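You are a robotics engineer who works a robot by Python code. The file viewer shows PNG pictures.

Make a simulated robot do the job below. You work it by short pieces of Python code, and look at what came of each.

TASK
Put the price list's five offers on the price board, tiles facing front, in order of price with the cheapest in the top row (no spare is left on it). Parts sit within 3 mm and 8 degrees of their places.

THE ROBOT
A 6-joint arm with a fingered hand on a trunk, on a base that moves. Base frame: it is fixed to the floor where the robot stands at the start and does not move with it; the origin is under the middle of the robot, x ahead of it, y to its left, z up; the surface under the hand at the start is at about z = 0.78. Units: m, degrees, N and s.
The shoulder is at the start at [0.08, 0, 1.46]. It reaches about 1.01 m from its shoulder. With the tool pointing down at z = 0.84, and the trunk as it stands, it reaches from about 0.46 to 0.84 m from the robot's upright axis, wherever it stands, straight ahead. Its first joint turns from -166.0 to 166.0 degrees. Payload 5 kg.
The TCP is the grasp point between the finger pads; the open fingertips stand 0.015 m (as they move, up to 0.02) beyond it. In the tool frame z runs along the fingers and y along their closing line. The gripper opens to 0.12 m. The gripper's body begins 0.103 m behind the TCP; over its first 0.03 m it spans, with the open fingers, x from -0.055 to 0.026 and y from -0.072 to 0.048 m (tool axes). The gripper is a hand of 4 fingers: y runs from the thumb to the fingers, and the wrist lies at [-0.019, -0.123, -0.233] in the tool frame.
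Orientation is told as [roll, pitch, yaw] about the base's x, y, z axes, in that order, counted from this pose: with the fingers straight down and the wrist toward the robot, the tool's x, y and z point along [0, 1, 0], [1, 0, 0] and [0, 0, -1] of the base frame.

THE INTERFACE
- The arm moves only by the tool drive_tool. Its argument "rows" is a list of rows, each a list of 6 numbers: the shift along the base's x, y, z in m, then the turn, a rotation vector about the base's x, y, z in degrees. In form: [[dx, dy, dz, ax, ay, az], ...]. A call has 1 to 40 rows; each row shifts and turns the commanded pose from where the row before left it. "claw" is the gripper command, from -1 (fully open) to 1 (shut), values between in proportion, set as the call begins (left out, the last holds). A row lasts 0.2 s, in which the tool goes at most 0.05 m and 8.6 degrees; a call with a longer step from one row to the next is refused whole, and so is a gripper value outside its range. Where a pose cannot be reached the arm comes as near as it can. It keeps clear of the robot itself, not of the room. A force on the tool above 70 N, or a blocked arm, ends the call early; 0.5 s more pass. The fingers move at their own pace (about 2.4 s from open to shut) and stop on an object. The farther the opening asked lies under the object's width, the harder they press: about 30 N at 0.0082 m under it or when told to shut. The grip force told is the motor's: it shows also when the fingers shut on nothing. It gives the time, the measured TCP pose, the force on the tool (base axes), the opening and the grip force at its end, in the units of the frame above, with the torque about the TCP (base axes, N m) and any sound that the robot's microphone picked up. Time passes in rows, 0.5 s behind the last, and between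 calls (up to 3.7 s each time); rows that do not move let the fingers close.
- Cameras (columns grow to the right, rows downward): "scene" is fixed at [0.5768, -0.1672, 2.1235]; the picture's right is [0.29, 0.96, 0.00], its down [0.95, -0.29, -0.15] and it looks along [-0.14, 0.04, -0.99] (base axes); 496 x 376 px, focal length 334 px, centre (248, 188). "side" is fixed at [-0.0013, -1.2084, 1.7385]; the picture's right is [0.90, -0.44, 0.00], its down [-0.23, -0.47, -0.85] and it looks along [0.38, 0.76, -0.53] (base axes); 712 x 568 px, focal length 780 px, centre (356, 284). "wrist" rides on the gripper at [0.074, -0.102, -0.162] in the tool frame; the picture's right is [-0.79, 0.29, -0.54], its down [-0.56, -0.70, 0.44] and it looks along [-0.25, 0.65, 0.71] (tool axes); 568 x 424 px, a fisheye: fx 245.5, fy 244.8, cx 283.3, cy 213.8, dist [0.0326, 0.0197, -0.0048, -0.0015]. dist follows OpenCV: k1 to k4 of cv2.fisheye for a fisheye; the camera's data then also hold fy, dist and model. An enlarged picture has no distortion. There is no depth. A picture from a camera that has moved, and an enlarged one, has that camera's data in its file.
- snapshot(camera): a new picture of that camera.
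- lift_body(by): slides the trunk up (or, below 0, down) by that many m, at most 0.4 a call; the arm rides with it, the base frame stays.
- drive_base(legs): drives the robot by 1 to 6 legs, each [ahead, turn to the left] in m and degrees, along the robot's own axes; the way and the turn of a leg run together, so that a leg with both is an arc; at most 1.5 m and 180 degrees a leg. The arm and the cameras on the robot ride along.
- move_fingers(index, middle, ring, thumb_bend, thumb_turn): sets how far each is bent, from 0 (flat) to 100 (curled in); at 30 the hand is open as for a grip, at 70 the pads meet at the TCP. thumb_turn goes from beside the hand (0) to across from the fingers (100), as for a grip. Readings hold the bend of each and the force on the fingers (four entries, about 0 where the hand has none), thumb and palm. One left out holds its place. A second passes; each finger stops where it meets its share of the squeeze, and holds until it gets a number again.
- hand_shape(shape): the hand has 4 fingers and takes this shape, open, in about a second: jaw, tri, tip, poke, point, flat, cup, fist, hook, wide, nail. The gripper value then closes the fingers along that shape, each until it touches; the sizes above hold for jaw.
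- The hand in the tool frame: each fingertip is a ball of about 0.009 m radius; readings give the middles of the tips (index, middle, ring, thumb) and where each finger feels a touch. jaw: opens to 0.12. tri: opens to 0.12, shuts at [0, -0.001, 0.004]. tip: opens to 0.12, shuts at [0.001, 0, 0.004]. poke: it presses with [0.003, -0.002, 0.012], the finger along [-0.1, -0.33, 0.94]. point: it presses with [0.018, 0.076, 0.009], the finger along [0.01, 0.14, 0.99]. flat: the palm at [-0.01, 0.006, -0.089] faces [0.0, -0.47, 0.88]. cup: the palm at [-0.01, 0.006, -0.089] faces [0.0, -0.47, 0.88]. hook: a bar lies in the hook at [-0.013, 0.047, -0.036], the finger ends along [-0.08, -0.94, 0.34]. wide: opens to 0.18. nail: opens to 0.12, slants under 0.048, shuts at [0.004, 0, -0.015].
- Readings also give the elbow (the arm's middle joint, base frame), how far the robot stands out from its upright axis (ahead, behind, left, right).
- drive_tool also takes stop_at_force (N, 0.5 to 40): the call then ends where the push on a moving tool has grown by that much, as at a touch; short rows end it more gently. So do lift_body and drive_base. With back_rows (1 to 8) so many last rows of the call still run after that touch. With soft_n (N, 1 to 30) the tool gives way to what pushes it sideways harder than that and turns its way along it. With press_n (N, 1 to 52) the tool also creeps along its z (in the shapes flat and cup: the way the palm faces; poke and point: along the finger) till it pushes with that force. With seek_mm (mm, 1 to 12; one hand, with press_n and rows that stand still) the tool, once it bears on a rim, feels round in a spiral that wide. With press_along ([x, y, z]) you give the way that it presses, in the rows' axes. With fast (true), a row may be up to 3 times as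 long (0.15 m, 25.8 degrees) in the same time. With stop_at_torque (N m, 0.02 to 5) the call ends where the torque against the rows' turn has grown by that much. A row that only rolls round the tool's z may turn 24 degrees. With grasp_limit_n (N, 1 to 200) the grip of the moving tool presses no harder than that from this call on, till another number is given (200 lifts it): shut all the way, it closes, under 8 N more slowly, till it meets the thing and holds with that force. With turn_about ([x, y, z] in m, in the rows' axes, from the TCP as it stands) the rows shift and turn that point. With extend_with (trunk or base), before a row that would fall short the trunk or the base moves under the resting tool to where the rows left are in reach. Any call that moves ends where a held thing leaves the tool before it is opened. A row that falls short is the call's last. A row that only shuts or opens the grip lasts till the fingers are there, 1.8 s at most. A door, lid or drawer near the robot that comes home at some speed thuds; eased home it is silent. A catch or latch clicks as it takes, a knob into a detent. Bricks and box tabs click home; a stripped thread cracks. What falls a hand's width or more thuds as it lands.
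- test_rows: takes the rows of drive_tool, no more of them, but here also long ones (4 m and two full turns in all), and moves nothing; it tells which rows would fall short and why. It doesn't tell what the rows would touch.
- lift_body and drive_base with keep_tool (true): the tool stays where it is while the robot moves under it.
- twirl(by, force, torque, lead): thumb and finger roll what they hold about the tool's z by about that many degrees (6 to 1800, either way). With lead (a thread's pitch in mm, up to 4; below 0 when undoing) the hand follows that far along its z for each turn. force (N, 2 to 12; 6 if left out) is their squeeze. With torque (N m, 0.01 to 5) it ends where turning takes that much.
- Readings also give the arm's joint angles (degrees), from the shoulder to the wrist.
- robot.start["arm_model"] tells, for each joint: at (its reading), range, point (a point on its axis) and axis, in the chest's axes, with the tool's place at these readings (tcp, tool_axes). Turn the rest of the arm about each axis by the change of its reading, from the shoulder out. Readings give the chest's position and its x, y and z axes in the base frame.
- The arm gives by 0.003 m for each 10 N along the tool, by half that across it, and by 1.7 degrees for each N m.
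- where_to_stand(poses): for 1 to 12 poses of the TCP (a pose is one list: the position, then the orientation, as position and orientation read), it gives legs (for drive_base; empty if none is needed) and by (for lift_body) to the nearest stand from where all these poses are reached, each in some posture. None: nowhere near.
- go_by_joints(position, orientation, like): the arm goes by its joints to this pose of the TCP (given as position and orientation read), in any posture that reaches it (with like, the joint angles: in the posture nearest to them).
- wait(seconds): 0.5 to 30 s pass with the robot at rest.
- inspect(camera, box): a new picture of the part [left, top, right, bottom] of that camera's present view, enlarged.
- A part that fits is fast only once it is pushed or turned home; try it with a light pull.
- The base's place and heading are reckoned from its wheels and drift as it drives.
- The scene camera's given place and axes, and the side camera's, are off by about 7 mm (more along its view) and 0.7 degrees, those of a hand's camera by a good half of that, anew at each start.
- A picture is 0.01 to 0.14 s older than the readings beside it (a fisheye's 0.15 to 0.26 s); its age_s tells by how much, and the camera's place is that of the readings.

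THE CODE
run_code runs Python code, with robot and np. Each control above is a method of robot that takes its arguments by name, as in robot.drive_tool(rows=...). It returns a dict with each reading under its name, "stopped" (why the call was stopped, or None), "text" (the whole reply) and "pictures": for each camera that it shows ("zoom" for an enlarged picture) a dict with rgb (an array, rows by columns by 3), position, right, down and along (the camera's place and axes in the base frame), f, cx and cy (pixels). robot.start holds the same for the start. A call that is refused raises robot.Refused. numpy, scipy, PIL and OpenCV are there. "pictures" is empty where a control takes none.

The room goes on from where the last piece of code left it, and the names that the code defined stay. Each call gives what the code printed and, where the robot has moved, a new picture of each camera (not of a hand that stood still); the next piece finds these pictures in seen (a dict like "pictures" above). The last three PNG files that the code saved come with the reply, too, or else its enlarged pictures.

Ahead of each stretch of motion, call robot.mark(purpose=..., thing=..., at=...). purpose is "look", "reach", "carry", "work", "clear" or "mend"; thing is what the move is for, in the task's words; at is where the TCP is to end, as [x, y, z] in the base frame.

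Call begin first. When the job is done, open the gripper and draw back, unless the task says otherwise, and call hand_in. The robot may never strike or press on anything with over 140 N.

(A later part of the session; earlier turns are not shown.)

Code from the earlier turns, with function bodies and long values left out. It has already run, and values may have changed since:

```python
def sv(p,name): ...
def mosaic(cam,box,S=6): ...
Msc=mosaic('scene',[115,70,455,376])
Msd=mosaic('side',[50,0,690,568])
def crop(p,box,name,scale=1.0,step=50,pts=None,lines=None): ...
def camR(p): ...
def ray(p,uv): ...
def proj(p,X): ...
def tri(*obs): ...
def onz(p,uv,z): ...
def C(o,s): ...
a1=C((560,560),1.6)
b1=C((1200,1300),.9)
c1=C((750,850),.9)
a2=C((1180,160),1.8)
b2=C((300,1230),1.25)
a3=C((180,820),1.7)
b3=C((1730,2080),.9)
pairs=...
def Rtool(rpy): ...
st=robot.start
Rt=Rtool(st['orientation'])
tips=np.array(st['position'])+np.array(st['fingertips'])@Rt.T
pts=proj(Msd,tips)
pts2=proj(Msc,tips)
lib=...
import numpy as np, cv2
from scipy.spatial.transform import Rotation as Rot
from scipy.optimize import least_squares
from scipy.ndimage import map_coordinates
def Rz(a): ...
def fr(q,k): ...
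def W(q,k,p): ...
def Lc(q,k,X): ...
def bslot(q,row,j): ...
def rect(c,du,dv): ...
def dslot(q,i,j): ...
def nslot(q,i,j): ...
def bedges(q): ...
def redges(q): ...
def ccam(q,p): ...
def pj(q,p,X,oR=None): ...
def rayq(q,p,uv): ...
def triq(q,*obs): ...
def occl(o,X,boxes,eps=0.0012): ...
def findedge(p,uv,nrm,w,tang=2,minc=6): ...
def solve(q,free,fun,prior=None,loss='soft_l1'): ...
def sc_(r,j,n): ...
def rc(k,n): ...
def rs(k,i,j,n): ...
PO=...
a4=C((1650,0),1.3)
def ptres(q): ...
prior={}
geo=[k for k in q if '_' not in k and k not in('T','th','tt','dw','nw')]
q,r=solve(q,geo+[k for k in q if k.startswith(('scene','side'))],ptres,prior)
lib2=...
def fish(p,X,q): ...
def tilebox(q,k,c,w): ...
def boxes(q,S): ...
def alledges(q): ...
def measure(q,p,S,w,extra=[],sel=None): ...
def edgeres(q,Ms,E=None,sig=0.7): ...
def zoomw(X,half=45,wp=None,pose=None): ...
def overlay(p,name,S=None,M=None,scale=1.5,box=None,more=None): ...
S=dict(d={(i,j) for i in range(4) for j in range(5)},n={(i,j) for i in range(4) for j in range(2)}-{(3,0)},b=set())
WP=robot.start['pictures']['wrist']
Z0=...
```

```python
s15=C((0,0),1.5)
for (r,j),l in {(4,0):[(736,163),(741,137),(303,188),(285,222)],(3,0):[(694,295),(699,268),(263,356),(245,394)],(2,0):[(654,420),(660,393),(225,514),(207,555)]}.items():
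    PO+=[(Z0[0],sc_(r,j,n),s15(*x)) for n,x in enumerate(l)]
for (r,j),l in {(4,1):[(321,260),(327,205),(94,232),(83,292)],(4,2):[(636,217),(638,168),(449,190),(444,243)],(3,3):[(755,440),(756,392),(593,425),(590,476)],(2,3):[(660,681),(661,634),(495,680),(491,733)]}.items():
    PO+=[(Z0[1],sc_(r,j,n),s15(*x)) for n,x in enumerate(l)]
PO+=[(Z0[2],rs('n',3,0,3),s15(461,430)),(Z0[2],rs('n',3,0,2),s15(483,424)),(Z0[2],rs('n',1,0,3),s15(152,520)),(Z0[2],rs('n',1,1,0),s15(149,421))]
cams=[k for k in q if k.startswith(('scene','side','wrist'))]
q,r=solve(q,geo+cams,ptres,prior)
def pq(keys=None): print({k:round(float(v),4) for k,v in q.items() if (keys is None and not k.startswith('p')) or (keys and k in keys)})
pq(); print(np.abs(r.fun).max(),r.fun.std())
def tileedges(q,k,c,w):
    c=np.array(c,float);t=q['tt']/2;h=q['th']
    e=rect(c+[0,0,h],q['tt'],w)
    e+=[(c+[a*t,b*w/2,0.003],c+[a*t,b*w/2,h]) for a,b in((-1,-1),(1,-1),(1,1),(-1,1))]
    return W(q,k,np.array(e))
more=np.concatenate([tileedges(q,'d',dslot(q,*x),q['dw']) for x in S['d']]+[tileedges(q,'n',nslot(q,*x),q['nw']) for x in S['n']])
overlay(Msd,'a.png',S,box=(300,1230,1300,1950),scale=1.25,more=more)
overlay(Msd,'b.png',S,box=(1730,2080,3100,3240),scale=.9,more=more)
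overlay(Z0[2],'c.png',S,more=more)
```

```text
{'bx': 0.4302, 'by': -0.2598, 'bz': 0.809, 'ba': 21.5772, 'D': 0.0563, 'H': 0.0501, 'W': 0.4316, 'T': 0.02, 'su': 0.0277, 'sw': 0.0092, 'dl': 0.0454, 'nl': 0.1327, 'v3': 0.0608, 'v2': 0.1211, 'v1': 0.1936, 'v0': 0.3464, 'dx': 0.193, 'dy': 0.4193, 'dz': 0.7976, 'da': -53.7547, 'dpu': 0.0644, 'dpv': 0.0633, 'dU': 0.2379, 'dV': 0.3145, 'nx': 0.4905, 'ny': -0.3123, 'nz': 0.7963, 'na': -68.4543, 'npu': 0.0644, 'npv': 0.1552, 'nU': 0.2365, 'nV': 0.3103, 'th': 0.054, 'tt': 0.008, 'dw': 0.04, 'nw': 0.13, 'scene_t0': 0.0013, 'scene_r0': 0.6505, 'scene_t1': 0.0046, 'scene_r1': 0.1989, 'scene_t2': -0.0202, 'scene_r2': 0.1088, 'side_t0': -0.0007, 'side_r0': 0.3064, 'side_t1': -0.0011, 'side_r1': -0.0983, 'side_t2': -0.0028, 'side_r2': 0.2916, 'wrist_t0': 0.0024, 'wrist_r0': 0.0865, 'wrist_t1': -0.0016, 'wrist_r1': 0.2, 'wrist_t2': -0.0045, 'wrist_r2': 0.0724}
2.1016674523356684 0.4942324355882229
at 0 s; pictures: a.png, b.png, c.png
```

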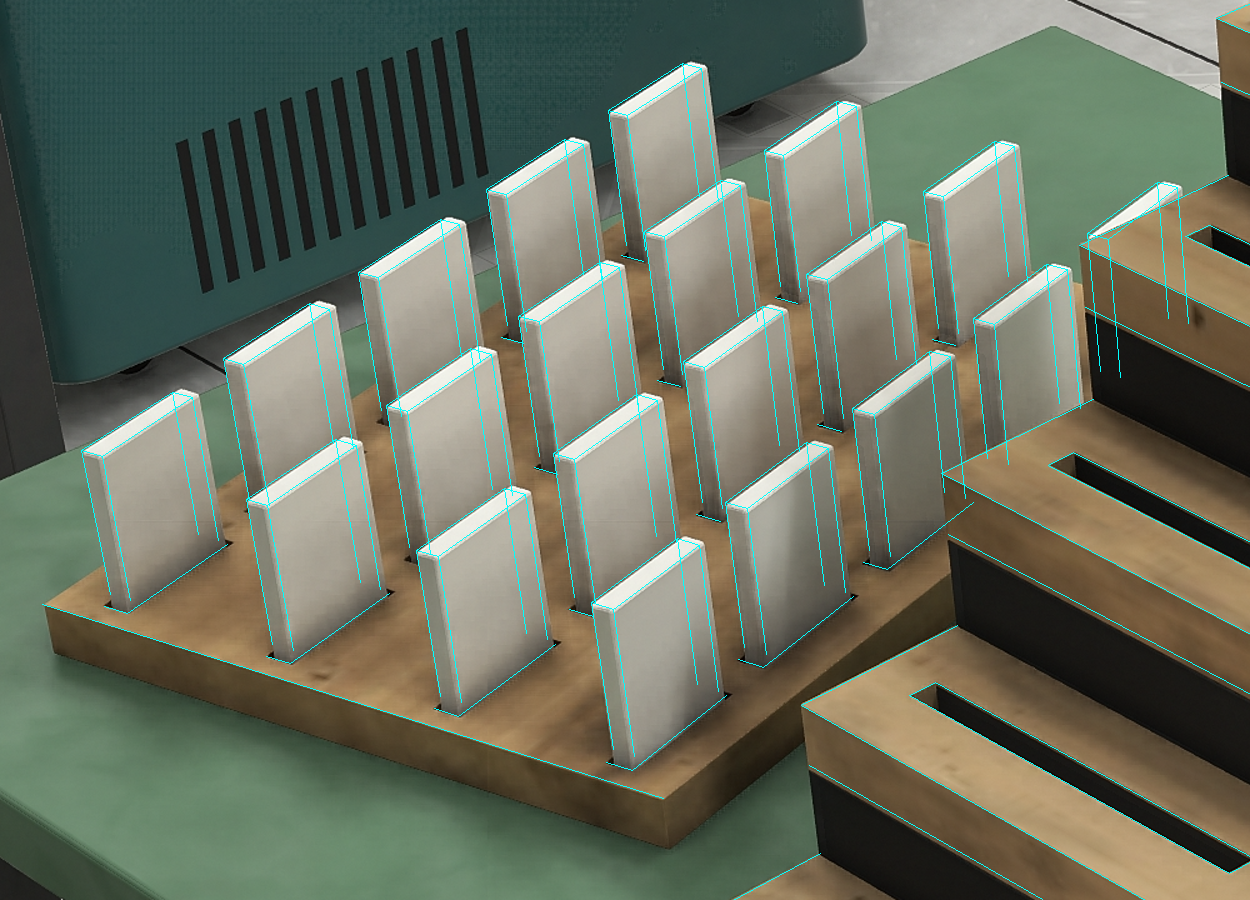

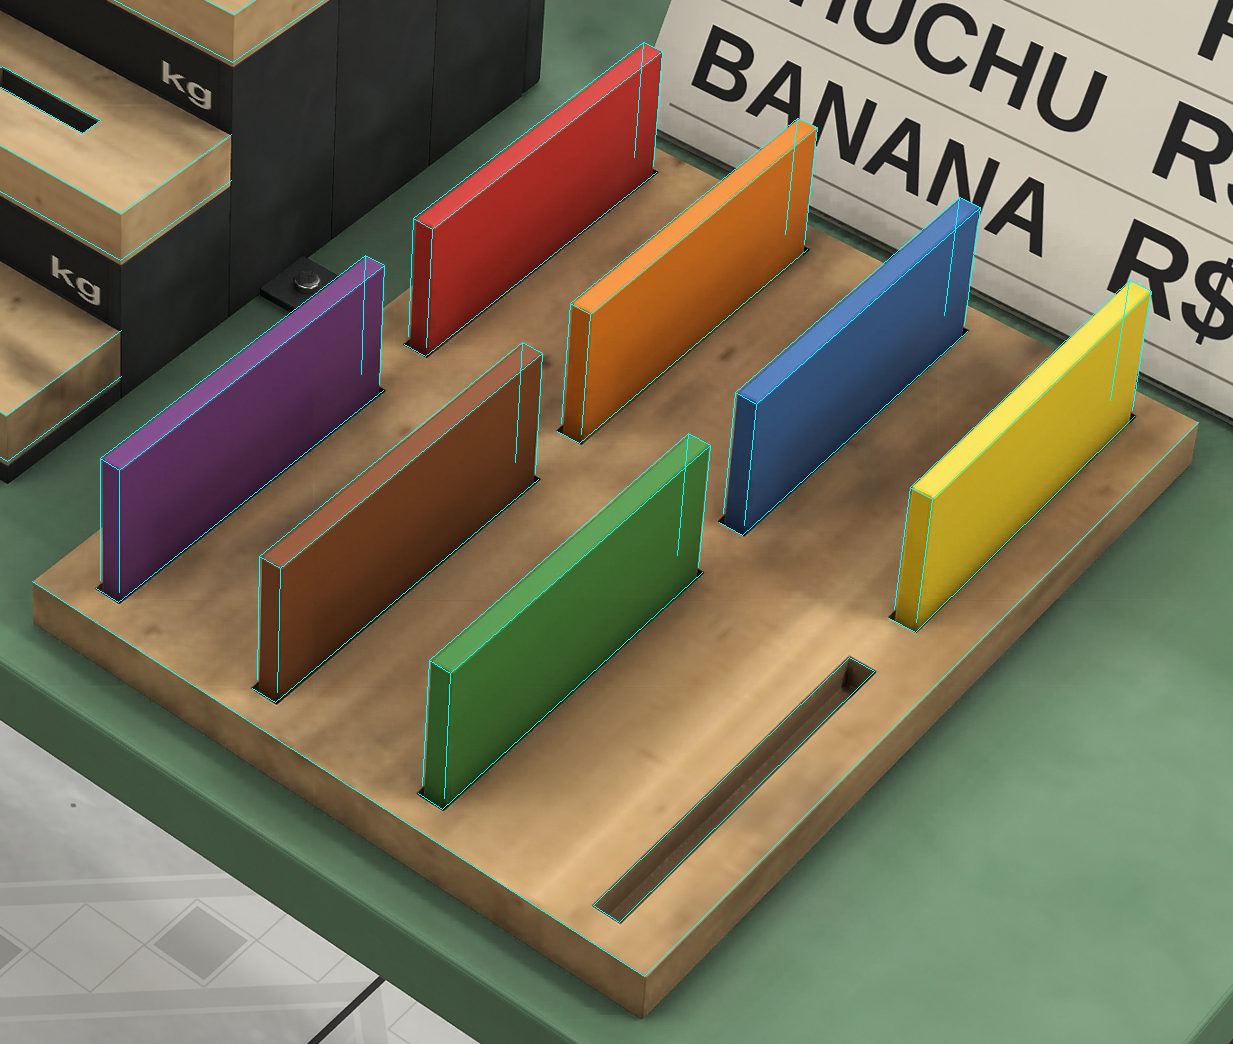

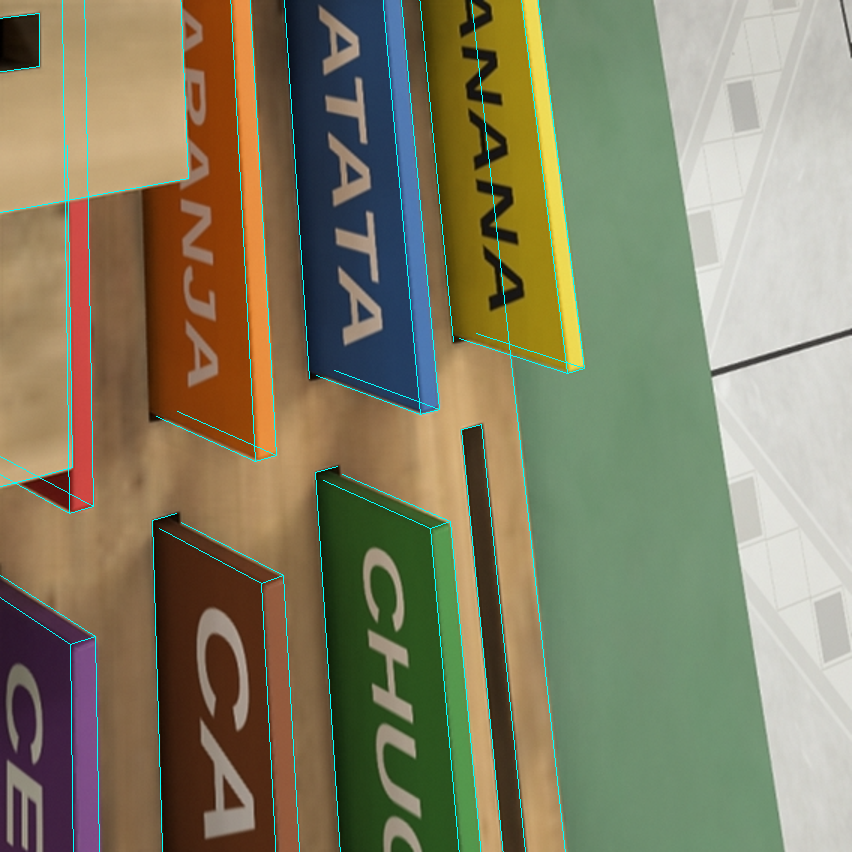

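```python
lib3=r'''
AM=robot.start['arm_model']
JI=[0,1,3,4,5,6]
A0=np.array(AM['at'])[JI];AP=np.array(AM['point'])[JI];AX=np.array(AM['axis'])[JI];AX/=np.linalg.norm(AX,axis=1)[:,None];AR=np.array(AM['range'])[JI]
T0=np.array(AM['tcp']);TR0=np.array(AM['tool_axes']).T
u_,_,v_=np.linalg.svd(TR0);TR0=u_@v_
R00=np.array([[0,1,0],[1,0,0],[0,0,-1.]]).T
def fk(j,chest):
    R=np.eye(3);t=np.array(chest,float);Ts=[]
    for a,p,x in zip(np.radians(j-A0),AP,AX):
        K=np.array([[0,-x[2],x[1]],[x[2],0,-x[0]],[-x[1],x[0],0]]);Ri=np.eye(3)+np.sin(a)*K+(1-np.cos(a))*K@K
        t=t+R@(p-Ri@p);R=R@Ri;Ts.append((R,t))
    return R@T0+t,R@TR0,Ts
def ik(p,Rt,j0,chest):
    j=np.array(j0,float)
    for it in range(60):
        pp,RR,Ts=fk(j,chest); e=np.concatenate([p-pp,.25*Rot.from_matrix(Rt@RR.T).as_rotvec()])
        if np.linalg.norm(e)<1e-5: break
        J=np.zeros((6,6))
        for i,(R,t) in enumerate(Ts):
            ax=R@AX[i];J[:3,i]=np.cross(ax,pp-(R@AP[i]+t));J[3:,i]=.25*ax
        d=np.degrees(np.linalg.solve(J.T@J+1e-5*np.eye(6),J.T@e)); j+=d*min(1,15/np.abs(d).max())
    return j,np.linalg.norm(e)
def seg(a,b,r0,r1,n): return [(np.array(a)+(np.array(b)-np.array(a))*t,r0+(r1-r0)*t) for t in np.linspace(0,1,n)]
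def armsph(j,chest):
    pp,RR,Ts=fk(j,chest);o=[]
    def T(i,x): return Ts[i][0]@np.array(x)+Ts[i][1]
    for c,r in seg(AP[1],AP[2],.075,.065,7): o.append((T(1,c),r,'upper'))
    for s in(-.035,.035): o.append((T(2,AP[2]+s*AX[2]),.068,'elbow'))
    wc=np.array([.5901,.0287,.0268])
    for c,r in seg(AP[3]-AX[3]*.06,wc,.06,.05,7): o.append((T(3,c),r,'fore'))
    for s in(-.03,.03): o.append((T(4,wc+s*AX[4]),.055,'wrist'))
    return o
HS=[(c,r,'palm') for c,r in seg([-.019,-.123,-.233],[-.019,-.07,-.16],.045,.045,3)]
for x in(-.04,-.015,.008): HS+=[(c,r,'palm') for c,r in seg([x,-.055,-.135],[x,.028,-.105],.028,.02,5)]
HS+=[(c,r,'cam') for c,r in seg([.02,-.1,-.19],[.076,-.106,-.168],.012,.02,4)]
def handsph(p,R,open_=0.0,tile=None):
    o=[(p+R@c,r,n) for c,r,n in HS]
    o+=[(p+R@c,r,'index') for c,r in seg([.003,.013+open_,.004],[.008,.04,-.095],.009,.012,10)]
    o+=[(p+R@c,r,'thumb') for c,r in seg([0,-.014-open_,.004],[0,-.055,-.11],.010,.02,10)]
    for x in(-.018,-.042): o+=[(p+R@c,r,'curl') for c,r in seg([x,.035,-.09],[x,.01,-.04],.013,.012,4)]
    return o
def sdf(B,C):
    D=[]
    for c,R,h in B:
        d=np.abs((C-c)@R)-h; D.append(np.linalg.norm(np.maximum(d,0),axis=1)+np.minimum(d.max(1),0))
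    return np.array(D)
def envboxes(q,S):
    B=boxes(q,S); R=Rz(q['ba'])
    B.append((np.array([.54,.05,.75]),R,np.array([.28,.65,.03])))
    for k,sl,ni,nj in(('d',dslot,4,5),('n',nslot,4,2)):
        B.append((W(q,k,(sl(q,0,0)+sl(q,ni-1,nj-1))/2-[0,0,.009]),Rz(q[k+'a']),np.array([q[k+'U']/2,q[k+'V']/2,.009])))
    a=np.array([.722,-.194,.785]);b=np.array([.848,-.508,.785]);t=np.array([.843,-.141,1.035])
    e1=(b-a)/np.linalg.norm(b-a);e2=t-a;e2-=e1*(e2@e1);h=np.linalg.norm(e2);e2/=h
    B.append(((a+b)/2+e2*h/2,np.array([e1,e2,np.cross(e1,e2)]).T,np.array([np.linalg.norm(b-a)/2+.005,h/2,.003])))
    return B
def clear(p,R,j,chest,S,open_=0.,B=None):
    o=armsph(j,chest)+handsph(p,R,open_); Cc=np.array([x[0] for x in o]);r=np.array([x[1] for x in o])
    d=sdf(B or envboxes(q,S),Cc).min(0)-r; out={}
    for x,dd in zip(o,d): out[x[2]]=min(out.get(x[2],9),round(float(dd),3))
    return out
def Rof(yaw,tilt=0,roll=0):
    # tilt>0: the wrist leans to the tile's front; roll>0: the wrist leans to the right
    return Rz(yaw)@Rot.from_euler('y',-tilt,degrees=True).as_matrix()@Rot.from_euler('x',roll,degrees=True).as_matrix()@R00
'''
open('lib3.py','w').write(lib3); exec(lib3)
GD=.010  # TCP+0.004 is the ball centre
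for ch in (1.4606,1.56):
  chest=np.array([0,0,ch]); print('chest',ch)
  for nm,k,c in [('caqui','n',nslot(q,1,0)),('tomate','n',nslot(q,0,1)),('laranja','n',nslot(q,1,1)),('banana','n',nslot(q,3,1)),('d00','d',dslot(q,0,0)),('d30','d',dslot(q,3,0)),('d04','d',dslot(q,0,4)),('d34','d',dslot(q,3,4)),('b00','b',bslot(q,0,0)[0]),('b03','b',bslot(q,0,3)[0]),('b40','b',bslot(q,4,0)[0]),('b43','b',bslot(q,4,3)[0])]:
    for dz in(0,.08):
        p=W(q,k,c+[0,0,q['th']-.006+dz]);R=Rof(q[k+'a'])
        az=np.degrees(np.arctan2(p[1],p[0]-.08))
        j,e=ik(p,R,[-az,10,100,0,-70,0],chest)
        print(nm,dz,p.round(3),j.round(0),round(e,4),clear(p,R,j,chest,S) if dz==0 else '')
```

```text
chest 1.4606
caqui 0 [ 0.514 -0.372  0.844] [ 36.  11.  87. -21. -67.  36.] 0.0 {'upper': 0.241, 'elbow': 0.218, 'fore': 0.143, 'wrist': 0.112, 'palm': 0.082, 'cam': 0.063, 'index': -0.001, 'thumb': -0.001, 'curl': 0.022}
caqui 0.08 [ 0.514 -0.372  0.924] [ 36.  12.  99. -19. -79.  31.] 0.0 
tomate 0 [ 0.635 -0.255  0.844] [ 17.  19.  75. -30. -72.  55.] 0.0 {'upper': 0.21, 'elbow': 0.191, 'fore': 0.036, 'wrist': 0.009, 'palm': -0.002, 'cam': -0.017, 'index': -0.001, 'thumb': -0.004, 'curl': 0.022}
tomate 0.08 [ 0.635 -0.255  0.924] [ 17.  20.  87. -28. -83.  49.] 0.0 
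laranja 0 [ 0.658 -0.315  0.844] [ 22.  26.  64. -29. -66.  53.] 0.0 {'upper': 0.211, 'elbow': 0.193, 'fore': 0.037, 'wrist': 0.009, 'palm': 0.028, 'cam': 0.01, 'index': -0.001, 'thumb': -0.001, 'curl': 0.022}
laranja 0.08 [ 0.658 -0.315  0.924] [ 22.  27.  77. -27. -78.  46.] 0.0 
banana 0 [ 0.706 -0.435  0.844] [ 30.  55.  11. -34. -40.  60.] 0.0112 {'upper': 0.256, 'elbow': 0.228, 'fore': 0.109, 'wrist': 0.081, 'palm': 0.082, 'cam': 0.108, 'index': -0.001, 'thumb': -0.001, 'curl': 0.022}
banana 0.08 [ 0.706 -0.435  0.924] [ 30.  44.  46. -25. -62.  45.] 0.0 
d00 0 [0.193 0.419 0.846] [ -87.   18.   77.  -27. -122.  132.] 0.0 {'upper': 0.253, 'elbow': 0.233, 'fore': 0.177, 'wrist': 0.199, 'palm': 0.082, 'cam': 0.171, 'index': -0.0, 'thumb': -0.0, 'curl': 0.022}
d00 0.08 [0.193 0.419 0.926] [ -87.   20.   89.  -32. -134.  124.] 0.0 
d30 0 [0.307 0.263 0.846] [ -68.   -0.  101.  -35. -118.  110.] 0.0 {'upper': 0.243, 'elbow': 0.229, 'fore': 0.17, 'wrist': 0.156, 'palm': 0.068, 'cam': 0.143, 'index': -0.0, 'thumb': -0.0, 'curl': 0.022}
d30 0.08 [0.307 0.263 0.926] [ -68.    2.  112.  -40. -128.  100.] 0.0 
d04 0 [0.397 0.569 0.846] [-71.  60.   3. -28. -86. 133.] 0.0434 {'upper': 0.32, 'elbow': 0.286, 'fore': 0.216, 'wrist': 0.207, 'palm': 0.082, 'cam': 0.179, 'index': -0.001, 'thumb': -0.001, 'curl': 0.022}
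d04 0.08 [0.397 0.569 0.926] [-71.  64.   7. -29. -93. 129.] 0.0099 
d34 0 [0.512 0.413 0.846] [-56.  37.  46. -35. -96. 110.] 0.0 {'upper': 0.213, 'elbow': 0.19, 'fore': 0.167, 'wrist': 0.155, 'palm': 0.082, 'cam': 0.152, 'index': -0.0, 'thumb': -0.001, 'curl': 0.022}
d34 0.08 [0.512 0.413 0.926] [ -56.   35.   63.  -37. -108.  101.] 0.0 
b00 0 [0.329 0.073 0.857] [ -4. -35. 129.  12. -59. -21.] 0.0 {'upper': 0.417, 'elbow': 0.406, 'fore': 0.225, 'wrist': 0.218, 'palm': 0.058, 'cam': 0.194, 'index': 0.004, 'thumb': 0.033, 'curl': 0.03}
b00 0.08 [0.329 0.073 0.937] [ -4. -34. 142.  11. -73. -18.] 0.0 
b03 0 [ 0.434 -0.193  0.857] [ 46.  -3. 106.  34. -87. -65.] 0.0 {'upper': 0.251, 'elbow': 0.233, 'fore': 0.221, 'wrist': 0.203, 'palm': 0.058, 'cam': 0.194, 'index': 0.004, 'thumb': 0.033, 'curl': 0.03}
b03 0.08 [ 0.434 -0.193  0.937] [ 46.  -1. 117.  34. -99. -57.] 0.0 
b40 0 [0.538 0.155 1.057] [ -15.    9.  128.    4. -101.   -5.] 0.0 {'upper': 0.21, 'elbow': 0.205, 'fore': 0.174, 'wrist': 0.17, 'palm': 0.018, 'cam': 0.148, 'index': -0.013, 'thumb': 0.033, 'curl': -0.006}
b40 0.08 [0.538 0.155 1.137] [ -15.   19.  133.    5. -115.   -4.] 0.0 
b43 0 [ 0.643 -0.11   1.057] [ 21.  24. 105.  24. -99. -32.] 0.0 {'upper': 0.211, 'elbow': 0.192, 'fore': 0.173, 'wrist': 0.169, 'palm': 0.018, 'cam': 0.148, 'index': -0.013, 'thumb': 0.033, 'curl': -0.006}
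b43 0.08 [ 0.643 -0.11   1.137] [  21.   31.  110.   26. -110.  -27.] 0.0 
chest 1.56
caqui 0 [ 0.514 -0.372  0.844] [ 36.  13.  68. -25. -51.  44.] 0.0 {'upper': 0.314, 'elbow': 0.29, 'fore': 0.143, 'wrist': 0.112, 'palm': 0.082, 'cam': 0.063, 'index': -0.001, 'thumb': -0.001, 'curl': 0.022}
caqui 0.08 [ 0.514 -0.372  0.924] [ 36.  11.  84. -21. -64.  37.] 0.0 
tomate 0 [ 0.635 -0.255  0.844] [ 17.  23.  52. -35. -56.  67.] 0.0 {'upper': 0.28, 'elbow': 0.262, 'fore': 0.036, 'wrist': 0.011, 'palm': -0.002, 'cam': -0.017, 'index': -0.001, 'thumb': -0.004, 'curl': 0.022}
tomate 0.08 [ 0.635 -0.255  0.924] [ 17.  20.  71. -30. -69.  57.] 0.0 
laranja 0 [ 0.658 -0.315  0.844] [ 22.  33.  35. -37. -47.  67.] 0.0 {'upper': 0.282, 'elbow': 0.256, 'fore': 0.037, 'wrist': 0.011, 'palm': 0.028, 'cam': 0.01, 'index': -0.001, 'thumb': -0.001, 'curl': 0.022}
laranja 0.08 [ 0.658 -0.315  0.924] [ 22.  27.  60. -29. -63.  54.] 0.0 
banana 0 [ 0.706 -0.435  0.844] [ 30.  49.  10. -30. -32.  56.] 0.0751 {'upper': 0.299, 'elbow': 0.274, 'fore': 0.117, 'wrist': 0.083, 'palm': 0.082, 'cam': 0.108, 'index': -0.001, 'thumb': -0.001, 'curl': 0.022}
banana 0.08 [ 0.706 -0.435  0.924] [ 30.  54.  10. -34. -38.  60.] 0.0219 
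d00 0 [0.193 0.419 0.846] [ -87.   22.   55.  -23. -105.  141.] 0.0 {'upper': 0.334, 'elbow': 0.314, 'fore': 0.202, 'wrist': 0.2, 'palm': 0.082, 'cam': 0.171, 'index': -0.0, 'thumb': -0.0, 'curl': 0.022}
d00 0.08 [0.193 0.419 0.926] [ -87.   19.   73.  -26. -119.  134.] 0.0 
d30 0 [0.307 0.263 0.846] [ -68.    1.   83.  -32. -103.  120.] 0.0 {'upper': 0.325, 'elbow': 0.306, 'fore': 0.177, 'wrist': 0.157, 'palm': 0.068, 'cam': 0.143, 'index': -0.0, 'thumb': -0.0, 'curl': 0.022}
d30 0.08 [0.307 0.263 0.926] [ -68.   -0.   98.  -34. -115.  112.] 0.0 
d04 0 [0.397 0.569 0.846] [-71.  56.  -3. -28. -73. 136.] 0.0811 {'upper': 0.357, 'elbow': 0.326, 'fore': 0.238, 'wrist': 0.227, 'palm': 0.082, 'cam': 0.179, 'index': -0.001, 'thumb': -0.001, 'curl': 0.022}
d04 0.08 [0.397 0.569 0.926] [-71.  59.   2. -28. -84. 133.] 0.0524 
d34 0 [0.512 0.413 0.846] [-56.  51.   1. -36. -70. 127.] 0.0244 {'upper': 0.272, 'elbow': 0.245, 'fore': 0.188, 'wrist': 0.175, 'palm': 0.082, 'cam': 0.152, 'index': -0.0, 'thumb': -0.001, 'curl': 0.022}
d34 0.08 [0.512 0.413 0.926] [-56.  38.  40. -35. -92. 112.] 0.0 
b00 0 [0.329 0.073 0.857] [ -4. -32. 111.  15. -44. -26.] 0.0 {'upper': 0.472, 'elbow': 0.462, 'fore': 0.225, 'wrist': 0.218, 'palm': 0.058, 'cam': 0.194, 'index': 0.004, 'thumb': 0.033, 'curl': 0.03}
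b00 0.08 [0.329 0.073 0.937] [ -4. -34. 126.  13. -56. -22.] 0.0 
b03 0 [ 0.434 -0.193  0.857] [ 46.  -3.  89.  35. -74. -74.] 0.0 {'upper': 0.339, 'elbow': 0.315, 'fore': 0.221, 'wrist': 0.204, 'palm': 0.058, 'cam': 0.194, 'index': 0.004, 'thumb': 0.033, 'curl': 0.03}
b03 0.08 [ 0.434 -0.193  0.937] [ 46.  -3. 103.  34. -85. -66.] 0.0 
b40 0 [0.538 0.155 1.057] [-15.   1. 118.   4. -83.  -6.] 0.0 {'upper': 0.314, 'elbow': 0.308, 'fore': 0.175, 'wrist': 0.169, 'palm': 0.018, 'cam': 0.148, 'index': -0.013, 'thumb': 0.033, 'curl': -0.006}
b40 0.08 [0.538 0.155 1.137] [-15.   8. 127.   4. -97.  -5.] 0.0 
b43 0 [ 0.643 -0.11   1.057] [ 21.  18.  96.  24. -86. -38.] 0.0 {'upper': 0.289, 'elbow': 0.272, 'fore': 0.175, 'wrist': 0.169, 'palm': 0.018, 'cam': 0.148, 'index': -0.013, 'thumb': 0.033, 'curl': -0.006}
b43 0.08 [ 0.643 -0.11   1.137] [ 21.  23. 104.  24. -97. -33.] 0.0
at 0 s; pictures: none, as the robot has not moved
```

```python
lib4=r'''
from scipy.interpolate import PchipInterpolator
from scipy.ndimage import gaussian_filter1d
def path(p0,R0,wps,vmax=.042,wmax=7.5,blend=.02,slow=.006):
    """wps: list of (pos,R). Rounded polyline with eased ends -> list of poses, one per row."""
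    Ps=[np.array(p0,float)];Rs=[R0]
    for p,R in wps:
        rv=Rot.from_matrix(R@Rs[-1].T).as_rotvec();pa,Ra=Ps[-1],Rs[-1]
        n=max(1,int(np.ceil(max(np.linalg.norm(p-pa),np.degrees(np.linalg.norm(rv))*vmax/wmax)/.001)))
        for t in np.arange(1,n+1)/n: Ps.append(pa+(p-pa)*t);Rs.append(Rot.from_rotvec(rv*t).as_matrix()@Ra)
    Ps=np.array(Ps);RV=Rot.from_matrix(np.array(Rs)@R0.T).as_rotvec();Y=np.hstack([Ps,RV]);N=len(Y)
    if len(wps)>1 and blend>0:
        k=min(N-1,int(blend*1000*3)); Yp=np.vstack([2*Y[0]-Y[k:0:-1],Y,2*Y[-1]-Y[-2:-k-2:-1]])
        Y=gaussian_filter1d(Yp,blend*1000/2,axis=0,mode='nearest')[k:k+N]; Y[0]=np.r_[Ps[0],RV[0]];Y[-1]=np.r_[Ps[-1],RV[-1]]
    ds=np.maximum(np.linalg.norm(np.diff(Y[:,:3],axis=0),axis=1),np.degrees(np.linalg.norm(np.diff(Y[:,3:],axis=0),axis=1))*vmax/wmax)
    s=np.r_[0,np.cumsum(ds+1e-9)];L=s[-1]
    acc=.011
    v=np.minimum(vmax,np.sqrt(slow**2+2*acc*np.minimum(s,L-s)))
    t=np.r_[0,np.cumsum(np.diff(s)/(.5*(v[1:]+v[:-1])))];n=max(1,int(np.ceil(t[-1])))
    tt=np.arange(1,n+1)/n*t[-1];Z=np.stack([np.interp(tt,t,Y[:,i]) for i in range(6)],1)
    return [(z[:3],Rot.from_rotvec(z[3:]).as_matrix()@R0) for z in Z]
def rowsof(p0,R0,poses):
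    out=[]
    for p,R in poses:
        out.append([float(x) for x in np.r_[p-p0,np.degrees(Rot.from_matrix(R@R0.T).as_rotvec())]]);p0,R0=p,R
    return out
def check(poses,S,open_=0.,tile=None,chest=None,j=None,verbose=True):
    chest=np.array(LAST['chest position']) if chest is None else chest
    j=np.array(LAST['joint angles'])[JI] if j is None else j; B=envboxes(q,S); out={};J=[];em=0
    for n,(p,R) in enumerate(poses):
        j,e=ik(p,R,j,chest);J.append(j);em=max(em,e);c=clear(p,R,j,chest,S,open_,B)
        if tile is not None: c['tile']=round(float(sdf(B,p+tile@R.T).min()),3)
        for k,v in c.items():
            if v<out.get(k,(9,))[0]: out[k]=(v,n)
    J=np.array(J)
    if verbose: print(len(poses),'rows; clear',out,'\n jmin',J.min(0).round(0),'jmax',J.max(0).round(0),'ikerr',round(em,4))
    return out,J,em
def show(r):
    print({k:r.get(k) for k in('clock','stopped','position','orientation','force','moment','grip_width','finger_force','bend','finger forces','fingertips','joint angles','chest position')})
def took(r):
    global LAST,WP
    LAST=r; LOG.append((CP.copy(),CR.copy(),{k:v for k,v in r.items() if k!='pictures'}))
    if r.get('pictures') and 'wrist' in r['pictures']: WP=r['pictures']['wrist']
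    return r
def drive(poses,**kw):
    global CP,CR
    rows=rowsof(CP,CR,poses); r=robot.drive_tool(rows=rows,**kw)
    if r['stopped']: CP=np.array(r['position']);CR=Rtool(r['orientation']);print('STOPPED',r['stopped'])
    else: CP,CR=poses[-1][0].copy(),poses[-1][1].copy()
    return took(r)
'''
open('lib4.py','w').write(lib4); exec(lib4)
LAST=robot.start;LOG=[];CP=np.array(LAST['position']);CR=Rtool(LAST['orientation'])
chest=np.array(LAST['chest position'])
for roll in(0,10,15,20,25):
  print('roll',roll)
  for nm,k,c in [('tomate','n',nslot(q,0,1)),('laranja','n',nslot(q,1,1)),('banana','n',nslot(q,3,1)),('b00','b',bslot(q,0,0)[0]),('b40','b',bslot(q,4,0)[0]),('d00','d',dslot(q,0,0)),('d30','d',dslot(q,3,0)),('d04','d',dslot(q,0,4)),('d34','d',dslot(q,3,4))]:
        p=W(q,k,c+[0,0,q['th']-.006]);R=Rof(q[k+'a'],0,roll)
        az=np.degrees(np.arctan2(p[1],p[0]-.08))
        j,e=ik(p,R,[-az,10,100,0,-70,0],chest); c_=clear(p,R,j,chest,S)
        print(' ',nm,j.round(0),round(e,4),{k:c_[k] for k in('fore','wrist','palm','cam','thumb','curl')})
hov=W(q,'n',nslot(q,1,0)+[0,0,q['th']+.035]);Rg=Rof(q['na'])
ps=path(CP,CR,[(np.array([.58,-.25,1.17]),Rof(-40)),(hov+[0,0,.06],Rg),(hov,Rg)],blend=.05)
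check(ps,S,.04); print(robot.test_rows(rows=rowsof(CP,CR,ps))['text'])
```

```text
roll 0
  tomate [ 17.  19.  75. -30. -72.  55.] 0.0 {'fore': 0.036, 'wrist': 0.009, 'palm': -0.002, 'cam': -0.017, 'thumb': -0.004, 'curl': 0.022}
  laranja [ 22.  26.  64. -29. -66.  53.] 0.0 {'fore': 0.037, 'wrist': 0.009, 'palm': 0.028, 'cam': 0.01, 'thumb': -0.001, 'curl': 0.022}
  banana [ 30.  54.  13. -34. -41.  59.] 0.011 {'fore': 0.108, 'wrist': 0.081, 'palm': 0.082, 'cam': 0.108, 'thumb': -0.001, 'curl': 0.022}
  b00 [ -4. -35. 129.  12. -59. -20.] 0.0 {'fore': 0.225, 'wrist': 0.219, 'palm': 0.058, 'cam': 0.194, 'thumb': 0.033, 'curl': 0.03}
  b40 [ -15.   10.  128.    4. -101.   -5.] 0.0 {'fore': 0.174, 'wrist': 0.17, 'palm': 0.018, 'cam': 0.148, 'thumb': 0.033, 'curl': -0.006}
  d00 [ -87.   19.   76.  -27. -122.  132.] 0.0 {'fore': 0.177, 'wrist': 0.199, 'palm': 0.082, 'cam': 0.171, 'thumb': -0.0, 'curl': 0.022}
  d30 [ -68.   -0.  101.  -35. -118.  110.] 0.0 {'fore': 0.17, 'wrist': 0.156, 'palm': 0.068, 'cam': 0.143, 'thumb': -0.0, 'curl': 0.022}
  d04 [-71.  60.   3. -28. -86. 133.] 0.0442 {'fore': 0.217, 'wrist': 0.207, 'palm': 0.082, 'cam': 0.179, 'thumb': -0.001, 'curl': 0.022}
  d34 [-56.  37.  46. -35. -96. 110.] 0.0 {'fore': 0.168, 'wrist': 0.155, 'palm': 0.082, 'cam': 0.152, 'thumb': -0.001, 'curl': 0.022}
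roll 10
  tomate [ 20.  15.  81. -24. -65.  56.] 0.0 {'fore': 0.061, 'wrist': 0.034, 'palm': -0.003, 'cam': -0.006, 'thumb': -0.004, 'curl': 0.015}
  laranja [ 25.  22.  70. -21. -60.  52.] 0.0 {'fore': 0.062, 'wrist': 0.033, 'palm': 0.035, 'cam': 0.013, 'thumb': -0.0, 'curl': 0.015}
  banana [ 33.  43.  33. -21. -42.  50.] 0.0 {'fore': 0.121, 'wrist': 0.096, 'palm': 0.073, 'cam': 0.139, 'thumb': -0.0, 'curl': 0.015}
  b00 [ 10. -32. 126.  28. -68. -33.] 0.0 {'fore': 0.22, 'wrist': 0.212, 'palm': 0.052, 'cam': 0.202, 'thumb': 0.033, 'curl': 0.023}
  b40 [  -9.   10.  126.   16. -100.   -2.] 0.0 {'fore': 0.17, 'wrist': 0.161, 'palm': 0.009, 'cam': 0.155, 'thumb': 0.033, 'curl': -0.011}
  d00 [ -91.   15.   81.  -32. -119.  138.] 0.0 {'fore': 0.181, 'wrist': 0.196, 'palm': 0.078, 'cam': 0.18, 'thumb': -0.001, 'curl': 0.019}
  d30 [ -72.   -5.  105.  -38. -112.  118.] 0.0 {'fore': 0.173, 'wrist': 0.153, 'palm': 0.07, 'cam': 0.154, 'thumb': -0.001, 'curl': 0.019}
  d04 [-73.  53.  14. -34. -85. 138.] 0.0225 {'fore': 0.204, 'wrist': 0.193, 'palm': 0.073, 'cam': 0.182, 'thumb': -0.0, 'curl': 0.015}
  d34 [-57.  29.  58. -38. -93. 114.] 0.0 {'fore': 0.161, 'wrist': 0.147, 'palm': 0.073, 'cam': 0.155, 'thumb': -0.001, 'curl': 0.015}
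roll 15
  tomate [ 21.  13.  83. -20. -61.  57.] 0.0 {'fore': 0.069, 'wrist': 0.046, 'palm': -0.004, 'cam': -0.003, 'thumb': -0.003, 'curl': 0.01}
  laranja [ 26.  20.  73. -17. -56.  52.] 0.0 {'fore': 0.07, 'wrist': 0.047, 'palm': 0.038, 'cam': 0.014, 'thumb': -0.0, 'curl': 0.01}
  banana [ 34.  40.  37. -15. -40.  47.] 0.0 {'fore': 0.123, 'wrist': 0.105, 'palm': 0.068, 'cam': 0.139, 'thumb': -0.0, 'curl': 0.01}
  b00 [ 15. -30. 125.  34. -73. -36.] 0.0 {'fore': 0.215, 'wrist': 0.206, 'palm': 0.049, 'cam': 0.205, 'thumb': 0.033, 'curl': 0.02}
  b40 [  -6.   10.  125.   22. -100.   -0.] 0.0 {'fore': 0.165, 'wrist': 0.155, 'palm': 0.004, 'cam': 0.157, 'thumb': 0.033, 'curl': -0.011}
  d00 [ -93.   13.   82.  -35. -117.  141.] 0.0 {'fore': 0.183, 'wrist': 0.195, 'palm': 0.077, 'cam': 0.183, 'thumb': -0.001, 'curl': 0.017}
  d30 [ -74.   -7.  106.  -39. -109.  123.] 0.0 {'fore': 0.172, 'wrist': 0.152, 'palm': 0.072, 'cam': 0.157, 'thumb': -0.001, 'curl': 0.017}
  d04 [-74.  49.  20. -37. -85. 141.] 0.0092 {'fore': 0.197, 'wrist': 0.185, 'palm': 0.068, 'cam': 0.183, 'thumb': -0.001, 'curl': 0.01}
  d34 [-58.  26.  63. -39. -91. 117.] 0.0 {'fore': 0.159, 'wrist': 0.14, 'palm': 0.068, 'cam': 0.157, 'thumb': -0.0, 'curl': 0.01}
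roll 20
  tomate [ 23.  11.  84. -17. -56.  57.] 0.0 {'fore': 0.073, 'wrist': 0.049, 'palm': -0.001, 'cam': 0.007, 'thumb': -0.0, 'curl': 0.006}
  laranja [ 28.  18.  74. -13. -52.  52.] 0.0 {'fore': 0.073, 'wrist': 0.05, 'palm': 0.042, 'cam': 0.02, 'thumb': -0.0, 'curl': 0.006}
  banana [ 36.  38.  40.  -9. -38.  44.] 0.0 {'fore': 0.127, 'wrist': 0.108, 'palm': 0.063, 'cam': 0.141, 'thumb': -0.0, 'curl': 0.006}
  b00 [ 20. -28. 122.  38. -78. -38.] 0.0 {'fore': 0.209, 'wrist': 0.199, 'palm': 0.046, 'cam': 0.206, 'thumb': 0.033, 'curl': 0.016}
  b40 [ -3.  10. 123.  27. -99.   1.] 0.0 {'fore': 0.16, 'wrist': 0.148, 'palm': -0.002, 'cam': 0.158, 'thumb': 0.033, 'curl': -0.011}
  d00 [ -95.   12.   83.  -37. -115.  145.] 0.0 {'fore': 0.186, 'wrist': 0.194, 'palm': 0.075, 'cam': 0.185, 'thumb': -0.001, 'curl': 0.016}
  d30 [ -76.   -9.  107.  -41. -106.  128.] 0.0 {'fore': 0.17, 'wrist': 0.152, 'palm': 0.074, 'cam': 0.159, 'thumb': -0.001, 'curl': 0.016}
  d04 [-75.  50.  16. -40. -81. 147.] 0.0 {'fore': 0.188, 'wrist': 0.175, 'palm': 0.062, 'cam': 0.185, 'thumb': -0.0, 'curl': 0.006}
  d34 [-58.  23.  66. -41. -88. 120.] 0.0 {'fore': 0.153, 'wrist': 0.132, 'palm': 0.062, 'cam': 0.159, 'thumb': -0.001, 'curl': 0.006}
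roll 25
  tomate [ 24.   9.  85. -13. -52.  57.] 0.0 {'fore': 0.078, 'wrist': 0.053, 'palm': 0.005, 'cam': 0.02, 'thumb': -0.0, 'curl': 0.002}
  laranja [ 30.  16.  75.  -9. -48.  51.] 0.0 {'fore': 0.079, 'wrist': 0.054, 'palm': 0.048, 'cam': 0.03, 'thumb': -0.001, 'curl': 0.002}
  banana [ 37.  36.  42.  -2. -35.  41.] 0.0 {'fore': 0.131, 'wrist': 0.112, 'palm': 0.057, 'cam': 0.143, 'thumb': -0.001, 'curl': 0.002}
  b00 [ 24. -26. 120.  42. -82. -39.] 0.0 {'fore': 0.202, 'wrist': 0.191, 'palm': 0.043, 'cam': 0.207, 'thumb': 0.033, 'curl': 0.013}
  b40 [ -0.  10. 122.  33. -98.   2.] 0.0 {'fore': 0.154, 'wrist': 0.14, 'palm': -0.009, 'cam': 0.159, 'thumb': 0.033, 'curl': -0.016}
  d00 [ -97.   10.   83.  -40. -113.  149.] 0.0 {'fore': 0.188, 'wrist': 0.194, 'palm': 0.074, 'cam': 0.185, 'thumb': -0.001, 'curl': 0.014}
  d30 [ -78.  -11.  107.  -44. -103.  133.] 0.0 {'fore': 0.169, 'wrist': 0.152, 'palm': 0.074, 'cam': 0.159, 'thumb': -0.0, 'curl': 0.014}
  d04 [-76.  44.  28. -43. -84. 148.] 0.0 {'fore': 0.179, 'wrist': 0.166, 'palm': 0.056, 'cam': 0.185, 'thumb': -0.001, 'curl': 0.002}
  d34 [-59.  21.  69. -44. -85. 124.] 0.0 {'fore': 0.144, 'wrist': 0.122, 'palm': 0.056, 'cam': 0.159, 'thumb': -0.0, 'curl': 0.002}
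19 rows; clear {'upper': (0.162, 0), 'elbow': (0.149, 0), 'fore': (0.13, 0), 'wrist': (0.141, 18), 'palm': (0.122, 18), 'cam': (0.093, 18), 'index': (0.023, 18), 'thumb': (0.022, 18), 'curl': (0.063, 18)} 
 jmin [  -3.   11.   94.  -20. -118.    2.] jmax [ 35.  45. 121.  -3. -74.  33.] ikerr 0.0
would fall short: row 2, 3, 4 (row 2: joint 5 at its end (1 is at the shoulder); short by 0.021 m and 3.0 degrees; another posture of the arm reaches the last pose; with extend_with the robot looks for a place from which the rows are in reach)
fingertips at the last pose, as now bent (base frame): [[0.546, -0.433, 0.882], [0.526, -0.442, 0.881], [0.505, -0.45, 0.886], [0.488, -0.308, 0.884]]
at 0 s; pictures: scene, wrist, side
```

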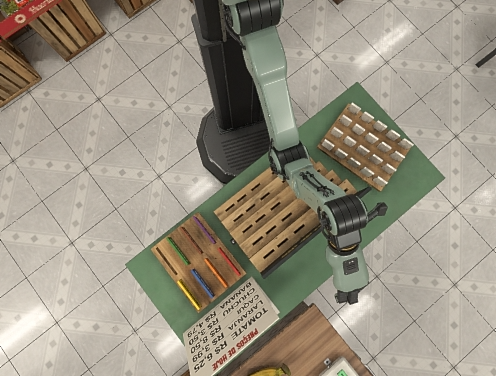

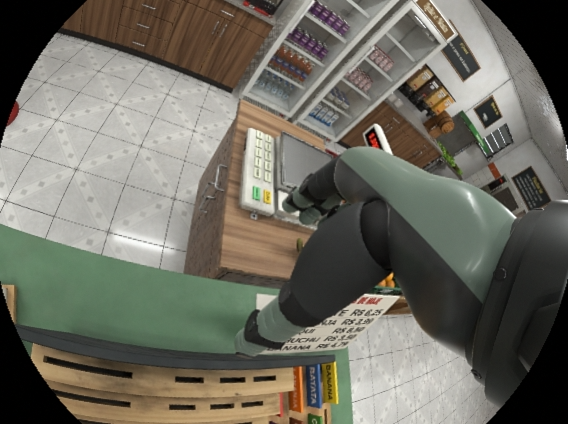

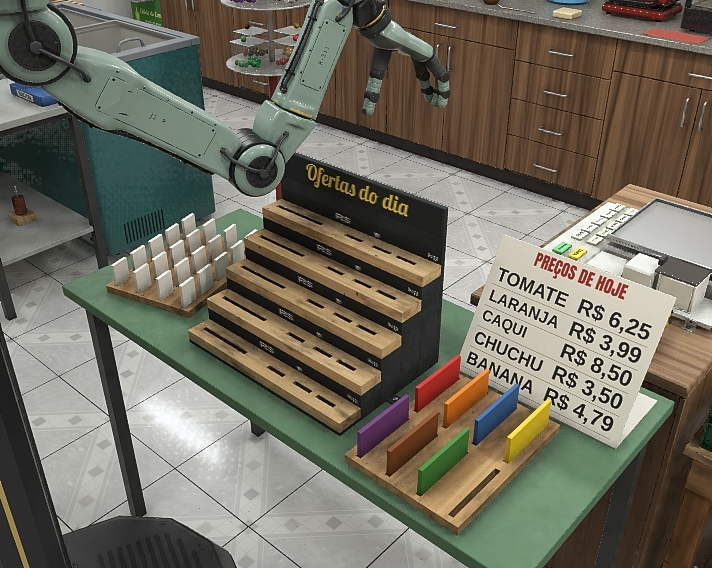

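```python
hov=W(q,'n',nslot(q,1,0)+[0,0,q['th']+.03]);Rg=Rof(q['na'],0,10)
ps=path(CP,CR,[(np.array([.60,-.22,1.17]),Rof(-38,10,8)),(hov+[0,0,.06],Rg),(hov,Rg)],blend=.05)
check(ps,S,.04); t=robot.test_rows(rows=rowsof(CP,CR,ps));print(t['text'])
if 'fall short: row' not in t['text']:
    robot.mark(purpose='reach',thing='CAQUI tile',at=[float(x) for x in hov])
    r=took(robot.hand_shape(shape='tip'));show(r)
    H0=dict(robot.inspect(camera='side',box=[325,0,475,125])['pictures']['zoom']);sv(H0,'a.png')
    r=drive(ps,claw=0.5);show(r);print(CP)
```

```text
19 rows; clear {'upper': (0.163, 0), 'elbow': (0.149, 0), 'fore': (0.13, 0), 'wrist': (0.163, 18), 'palm': (0.109, 18), 'cam': (0.115, 18), 'index': (0.018, 18), 'thumb': (0.017, 18), 'curl': (0.05, 18)} 
 jmin [  -3.    8.   96.  -10. -115.    2.] jmax [ 40.  45. 127.  -2. -67.  33.] ikerr 0.0
every row is in reach
fingertips at the last pose, as now bent (base frame): [[0.547, -0.433, 0.878], [0.527, -0.441, 0.873], [0.506, -0.45, 0.874], [0.489, -0.308, 0.878]]
{'clock': 0.9, 'stopped': None, 'position': [0.7138, 0.0483, 1.2541], 'orientation': [0.0, 0.0, 0.0], 'force': [0.3, -0.4, 0.7], 'moment': [0.0, -0.02, -0.02], 'grip_width': 0.116, 'finger_force': 0.0, 'bend': [32.0, 90.0, 94.0, 30.0, 97.0], 'finger forces': [0.0, 0.0, 0.0, 0.1, 0.1, 0.0], 'fingertips': [[0.0005, 0.0636, 0.0045], [-0.0126, -0.0044, -0.0503], [-0.0328, -0.008, -0.0639], [-0.0005, -0.0704, 0.0016]], 'joint angles': [-3.2, 45.8, 0.0, 106.5, -2.2, -115.2, 1.7], 'chest position': [-0.0008, -0.0008, 1.4606]}
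{'clock': 5.2, 'stopped': None, 'position': [0.5115, -0.3715, 0.88], 'orientation': [10.1, 0.1, -68.2], 'force': [-0.7, -0.4, 0.5], 'moment': [0.01, -0.02, -0.01], 'grip_width': 0.0283, 'finger_force': 0.0, 'bend': [59.0, 93.0, 95.0, 60.0, 100.0], 'finger forces': [0.1, 0.0, 0.0, 0.0, 0.0, 0.0], 'fingertips': [[0.0021, 0.0228, 0.005], [-0.0126, -0.0042, -0.0552], [-0.0327, -0.0078, -0.0651], [0.0007, -0.025, 0.0044]], 'joint angles': [40.3, 7.9, 0.0, 95.9, -9.9, -67.0, 32.1], 'chest position': [-0.0009, -0.0008, 1.4606]}
[ 0.5141 -0.3723  0.8803]
at 5 s; pictures: scene, wrist, side, a.png
```

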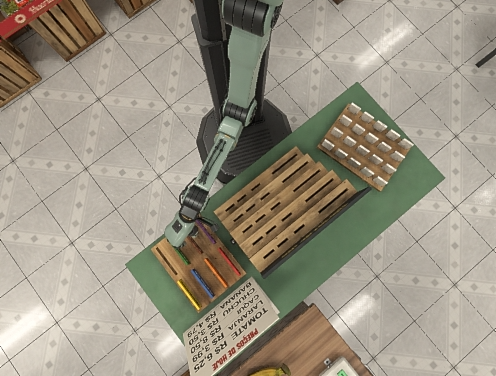

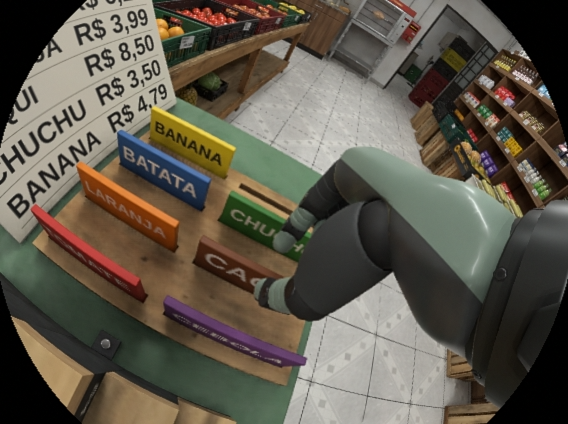

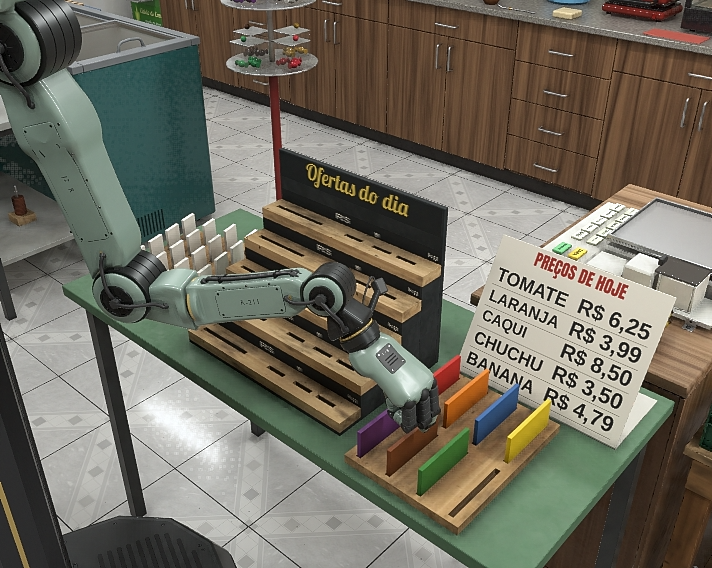

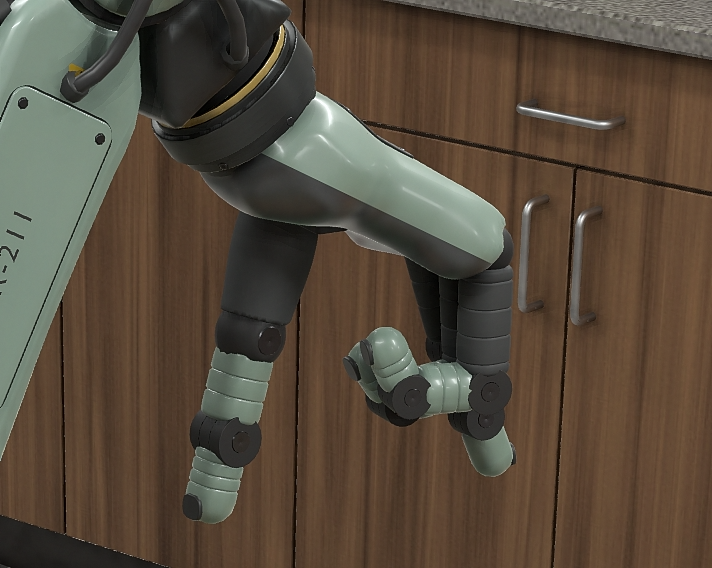

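```python
r=robot.snapshot(camera='wrist'); print(r['text']); WP=r['pictures']['wrist']; print({k:v for k,v in WP.items() if k!='rgb'})
def zoomf(cam,X,S_=6):
    p0=robot.start['pictures'][cam];H,Wd=p0['rgb'].shape[:2];pp=dict(p0);pp['cam']=cam
    uv=pj(q,pp,X);w=Wd/S_/2;h=H/S_/2
    x0=min(max(uv[0]-w,0),Wd-2*w);y0=min(max(uv[1]-h,0),H-2*h)
    z=dict(robot.inspect(camera=cam,box=[float(x0),float(y0),float(x0+2*w),float(y0+2*h)])['pictures']['zoom']);z['cam']=cam;return z
Z1=[zoomw(W(q,'n',[.16,.08,0]),55,pose='p1'),zoomw(W(q,'n',[.03,.08,0]),55,pose='p1'),zoomw(W(q,'b',[.07,.03,.05]),55,pose='p1'),zoomw(CP,45,pose='p1'),zoomw(W(q,'n',[.0,.2,0]),55,pose='p1'),zoomw(W(q,'n',[.0,-.04,0]),45,pose='p1')]
Zs1=zoomf('side',CP+[0,0,.03])
for z,n in zip([Z1[0],Z1[1],Zs1],'abc'): overlay(z,n+'.png',S,more=more)
```

```text
taken
{'position': array([ 0.5166, -0.2619,  1.051 ]), 'right': array([-0.7034, -0.5917,  0.394 ]), 'down': array([-0.6991,  0.4755, -0.5339]), 'along': array([ 0.1286, -0.6509, -0.7482]), 'f': 245.5, 'cx': 283.3, 'cy': 213.8, 'fy': 244.8, 'dist': array([ 0.0326,  0.0197, -0.0048, -0.0015]), 'model': 'fisheye', 'age_s': 0.224}
at 5 s; pictures: a.png, b.png, c.png
```

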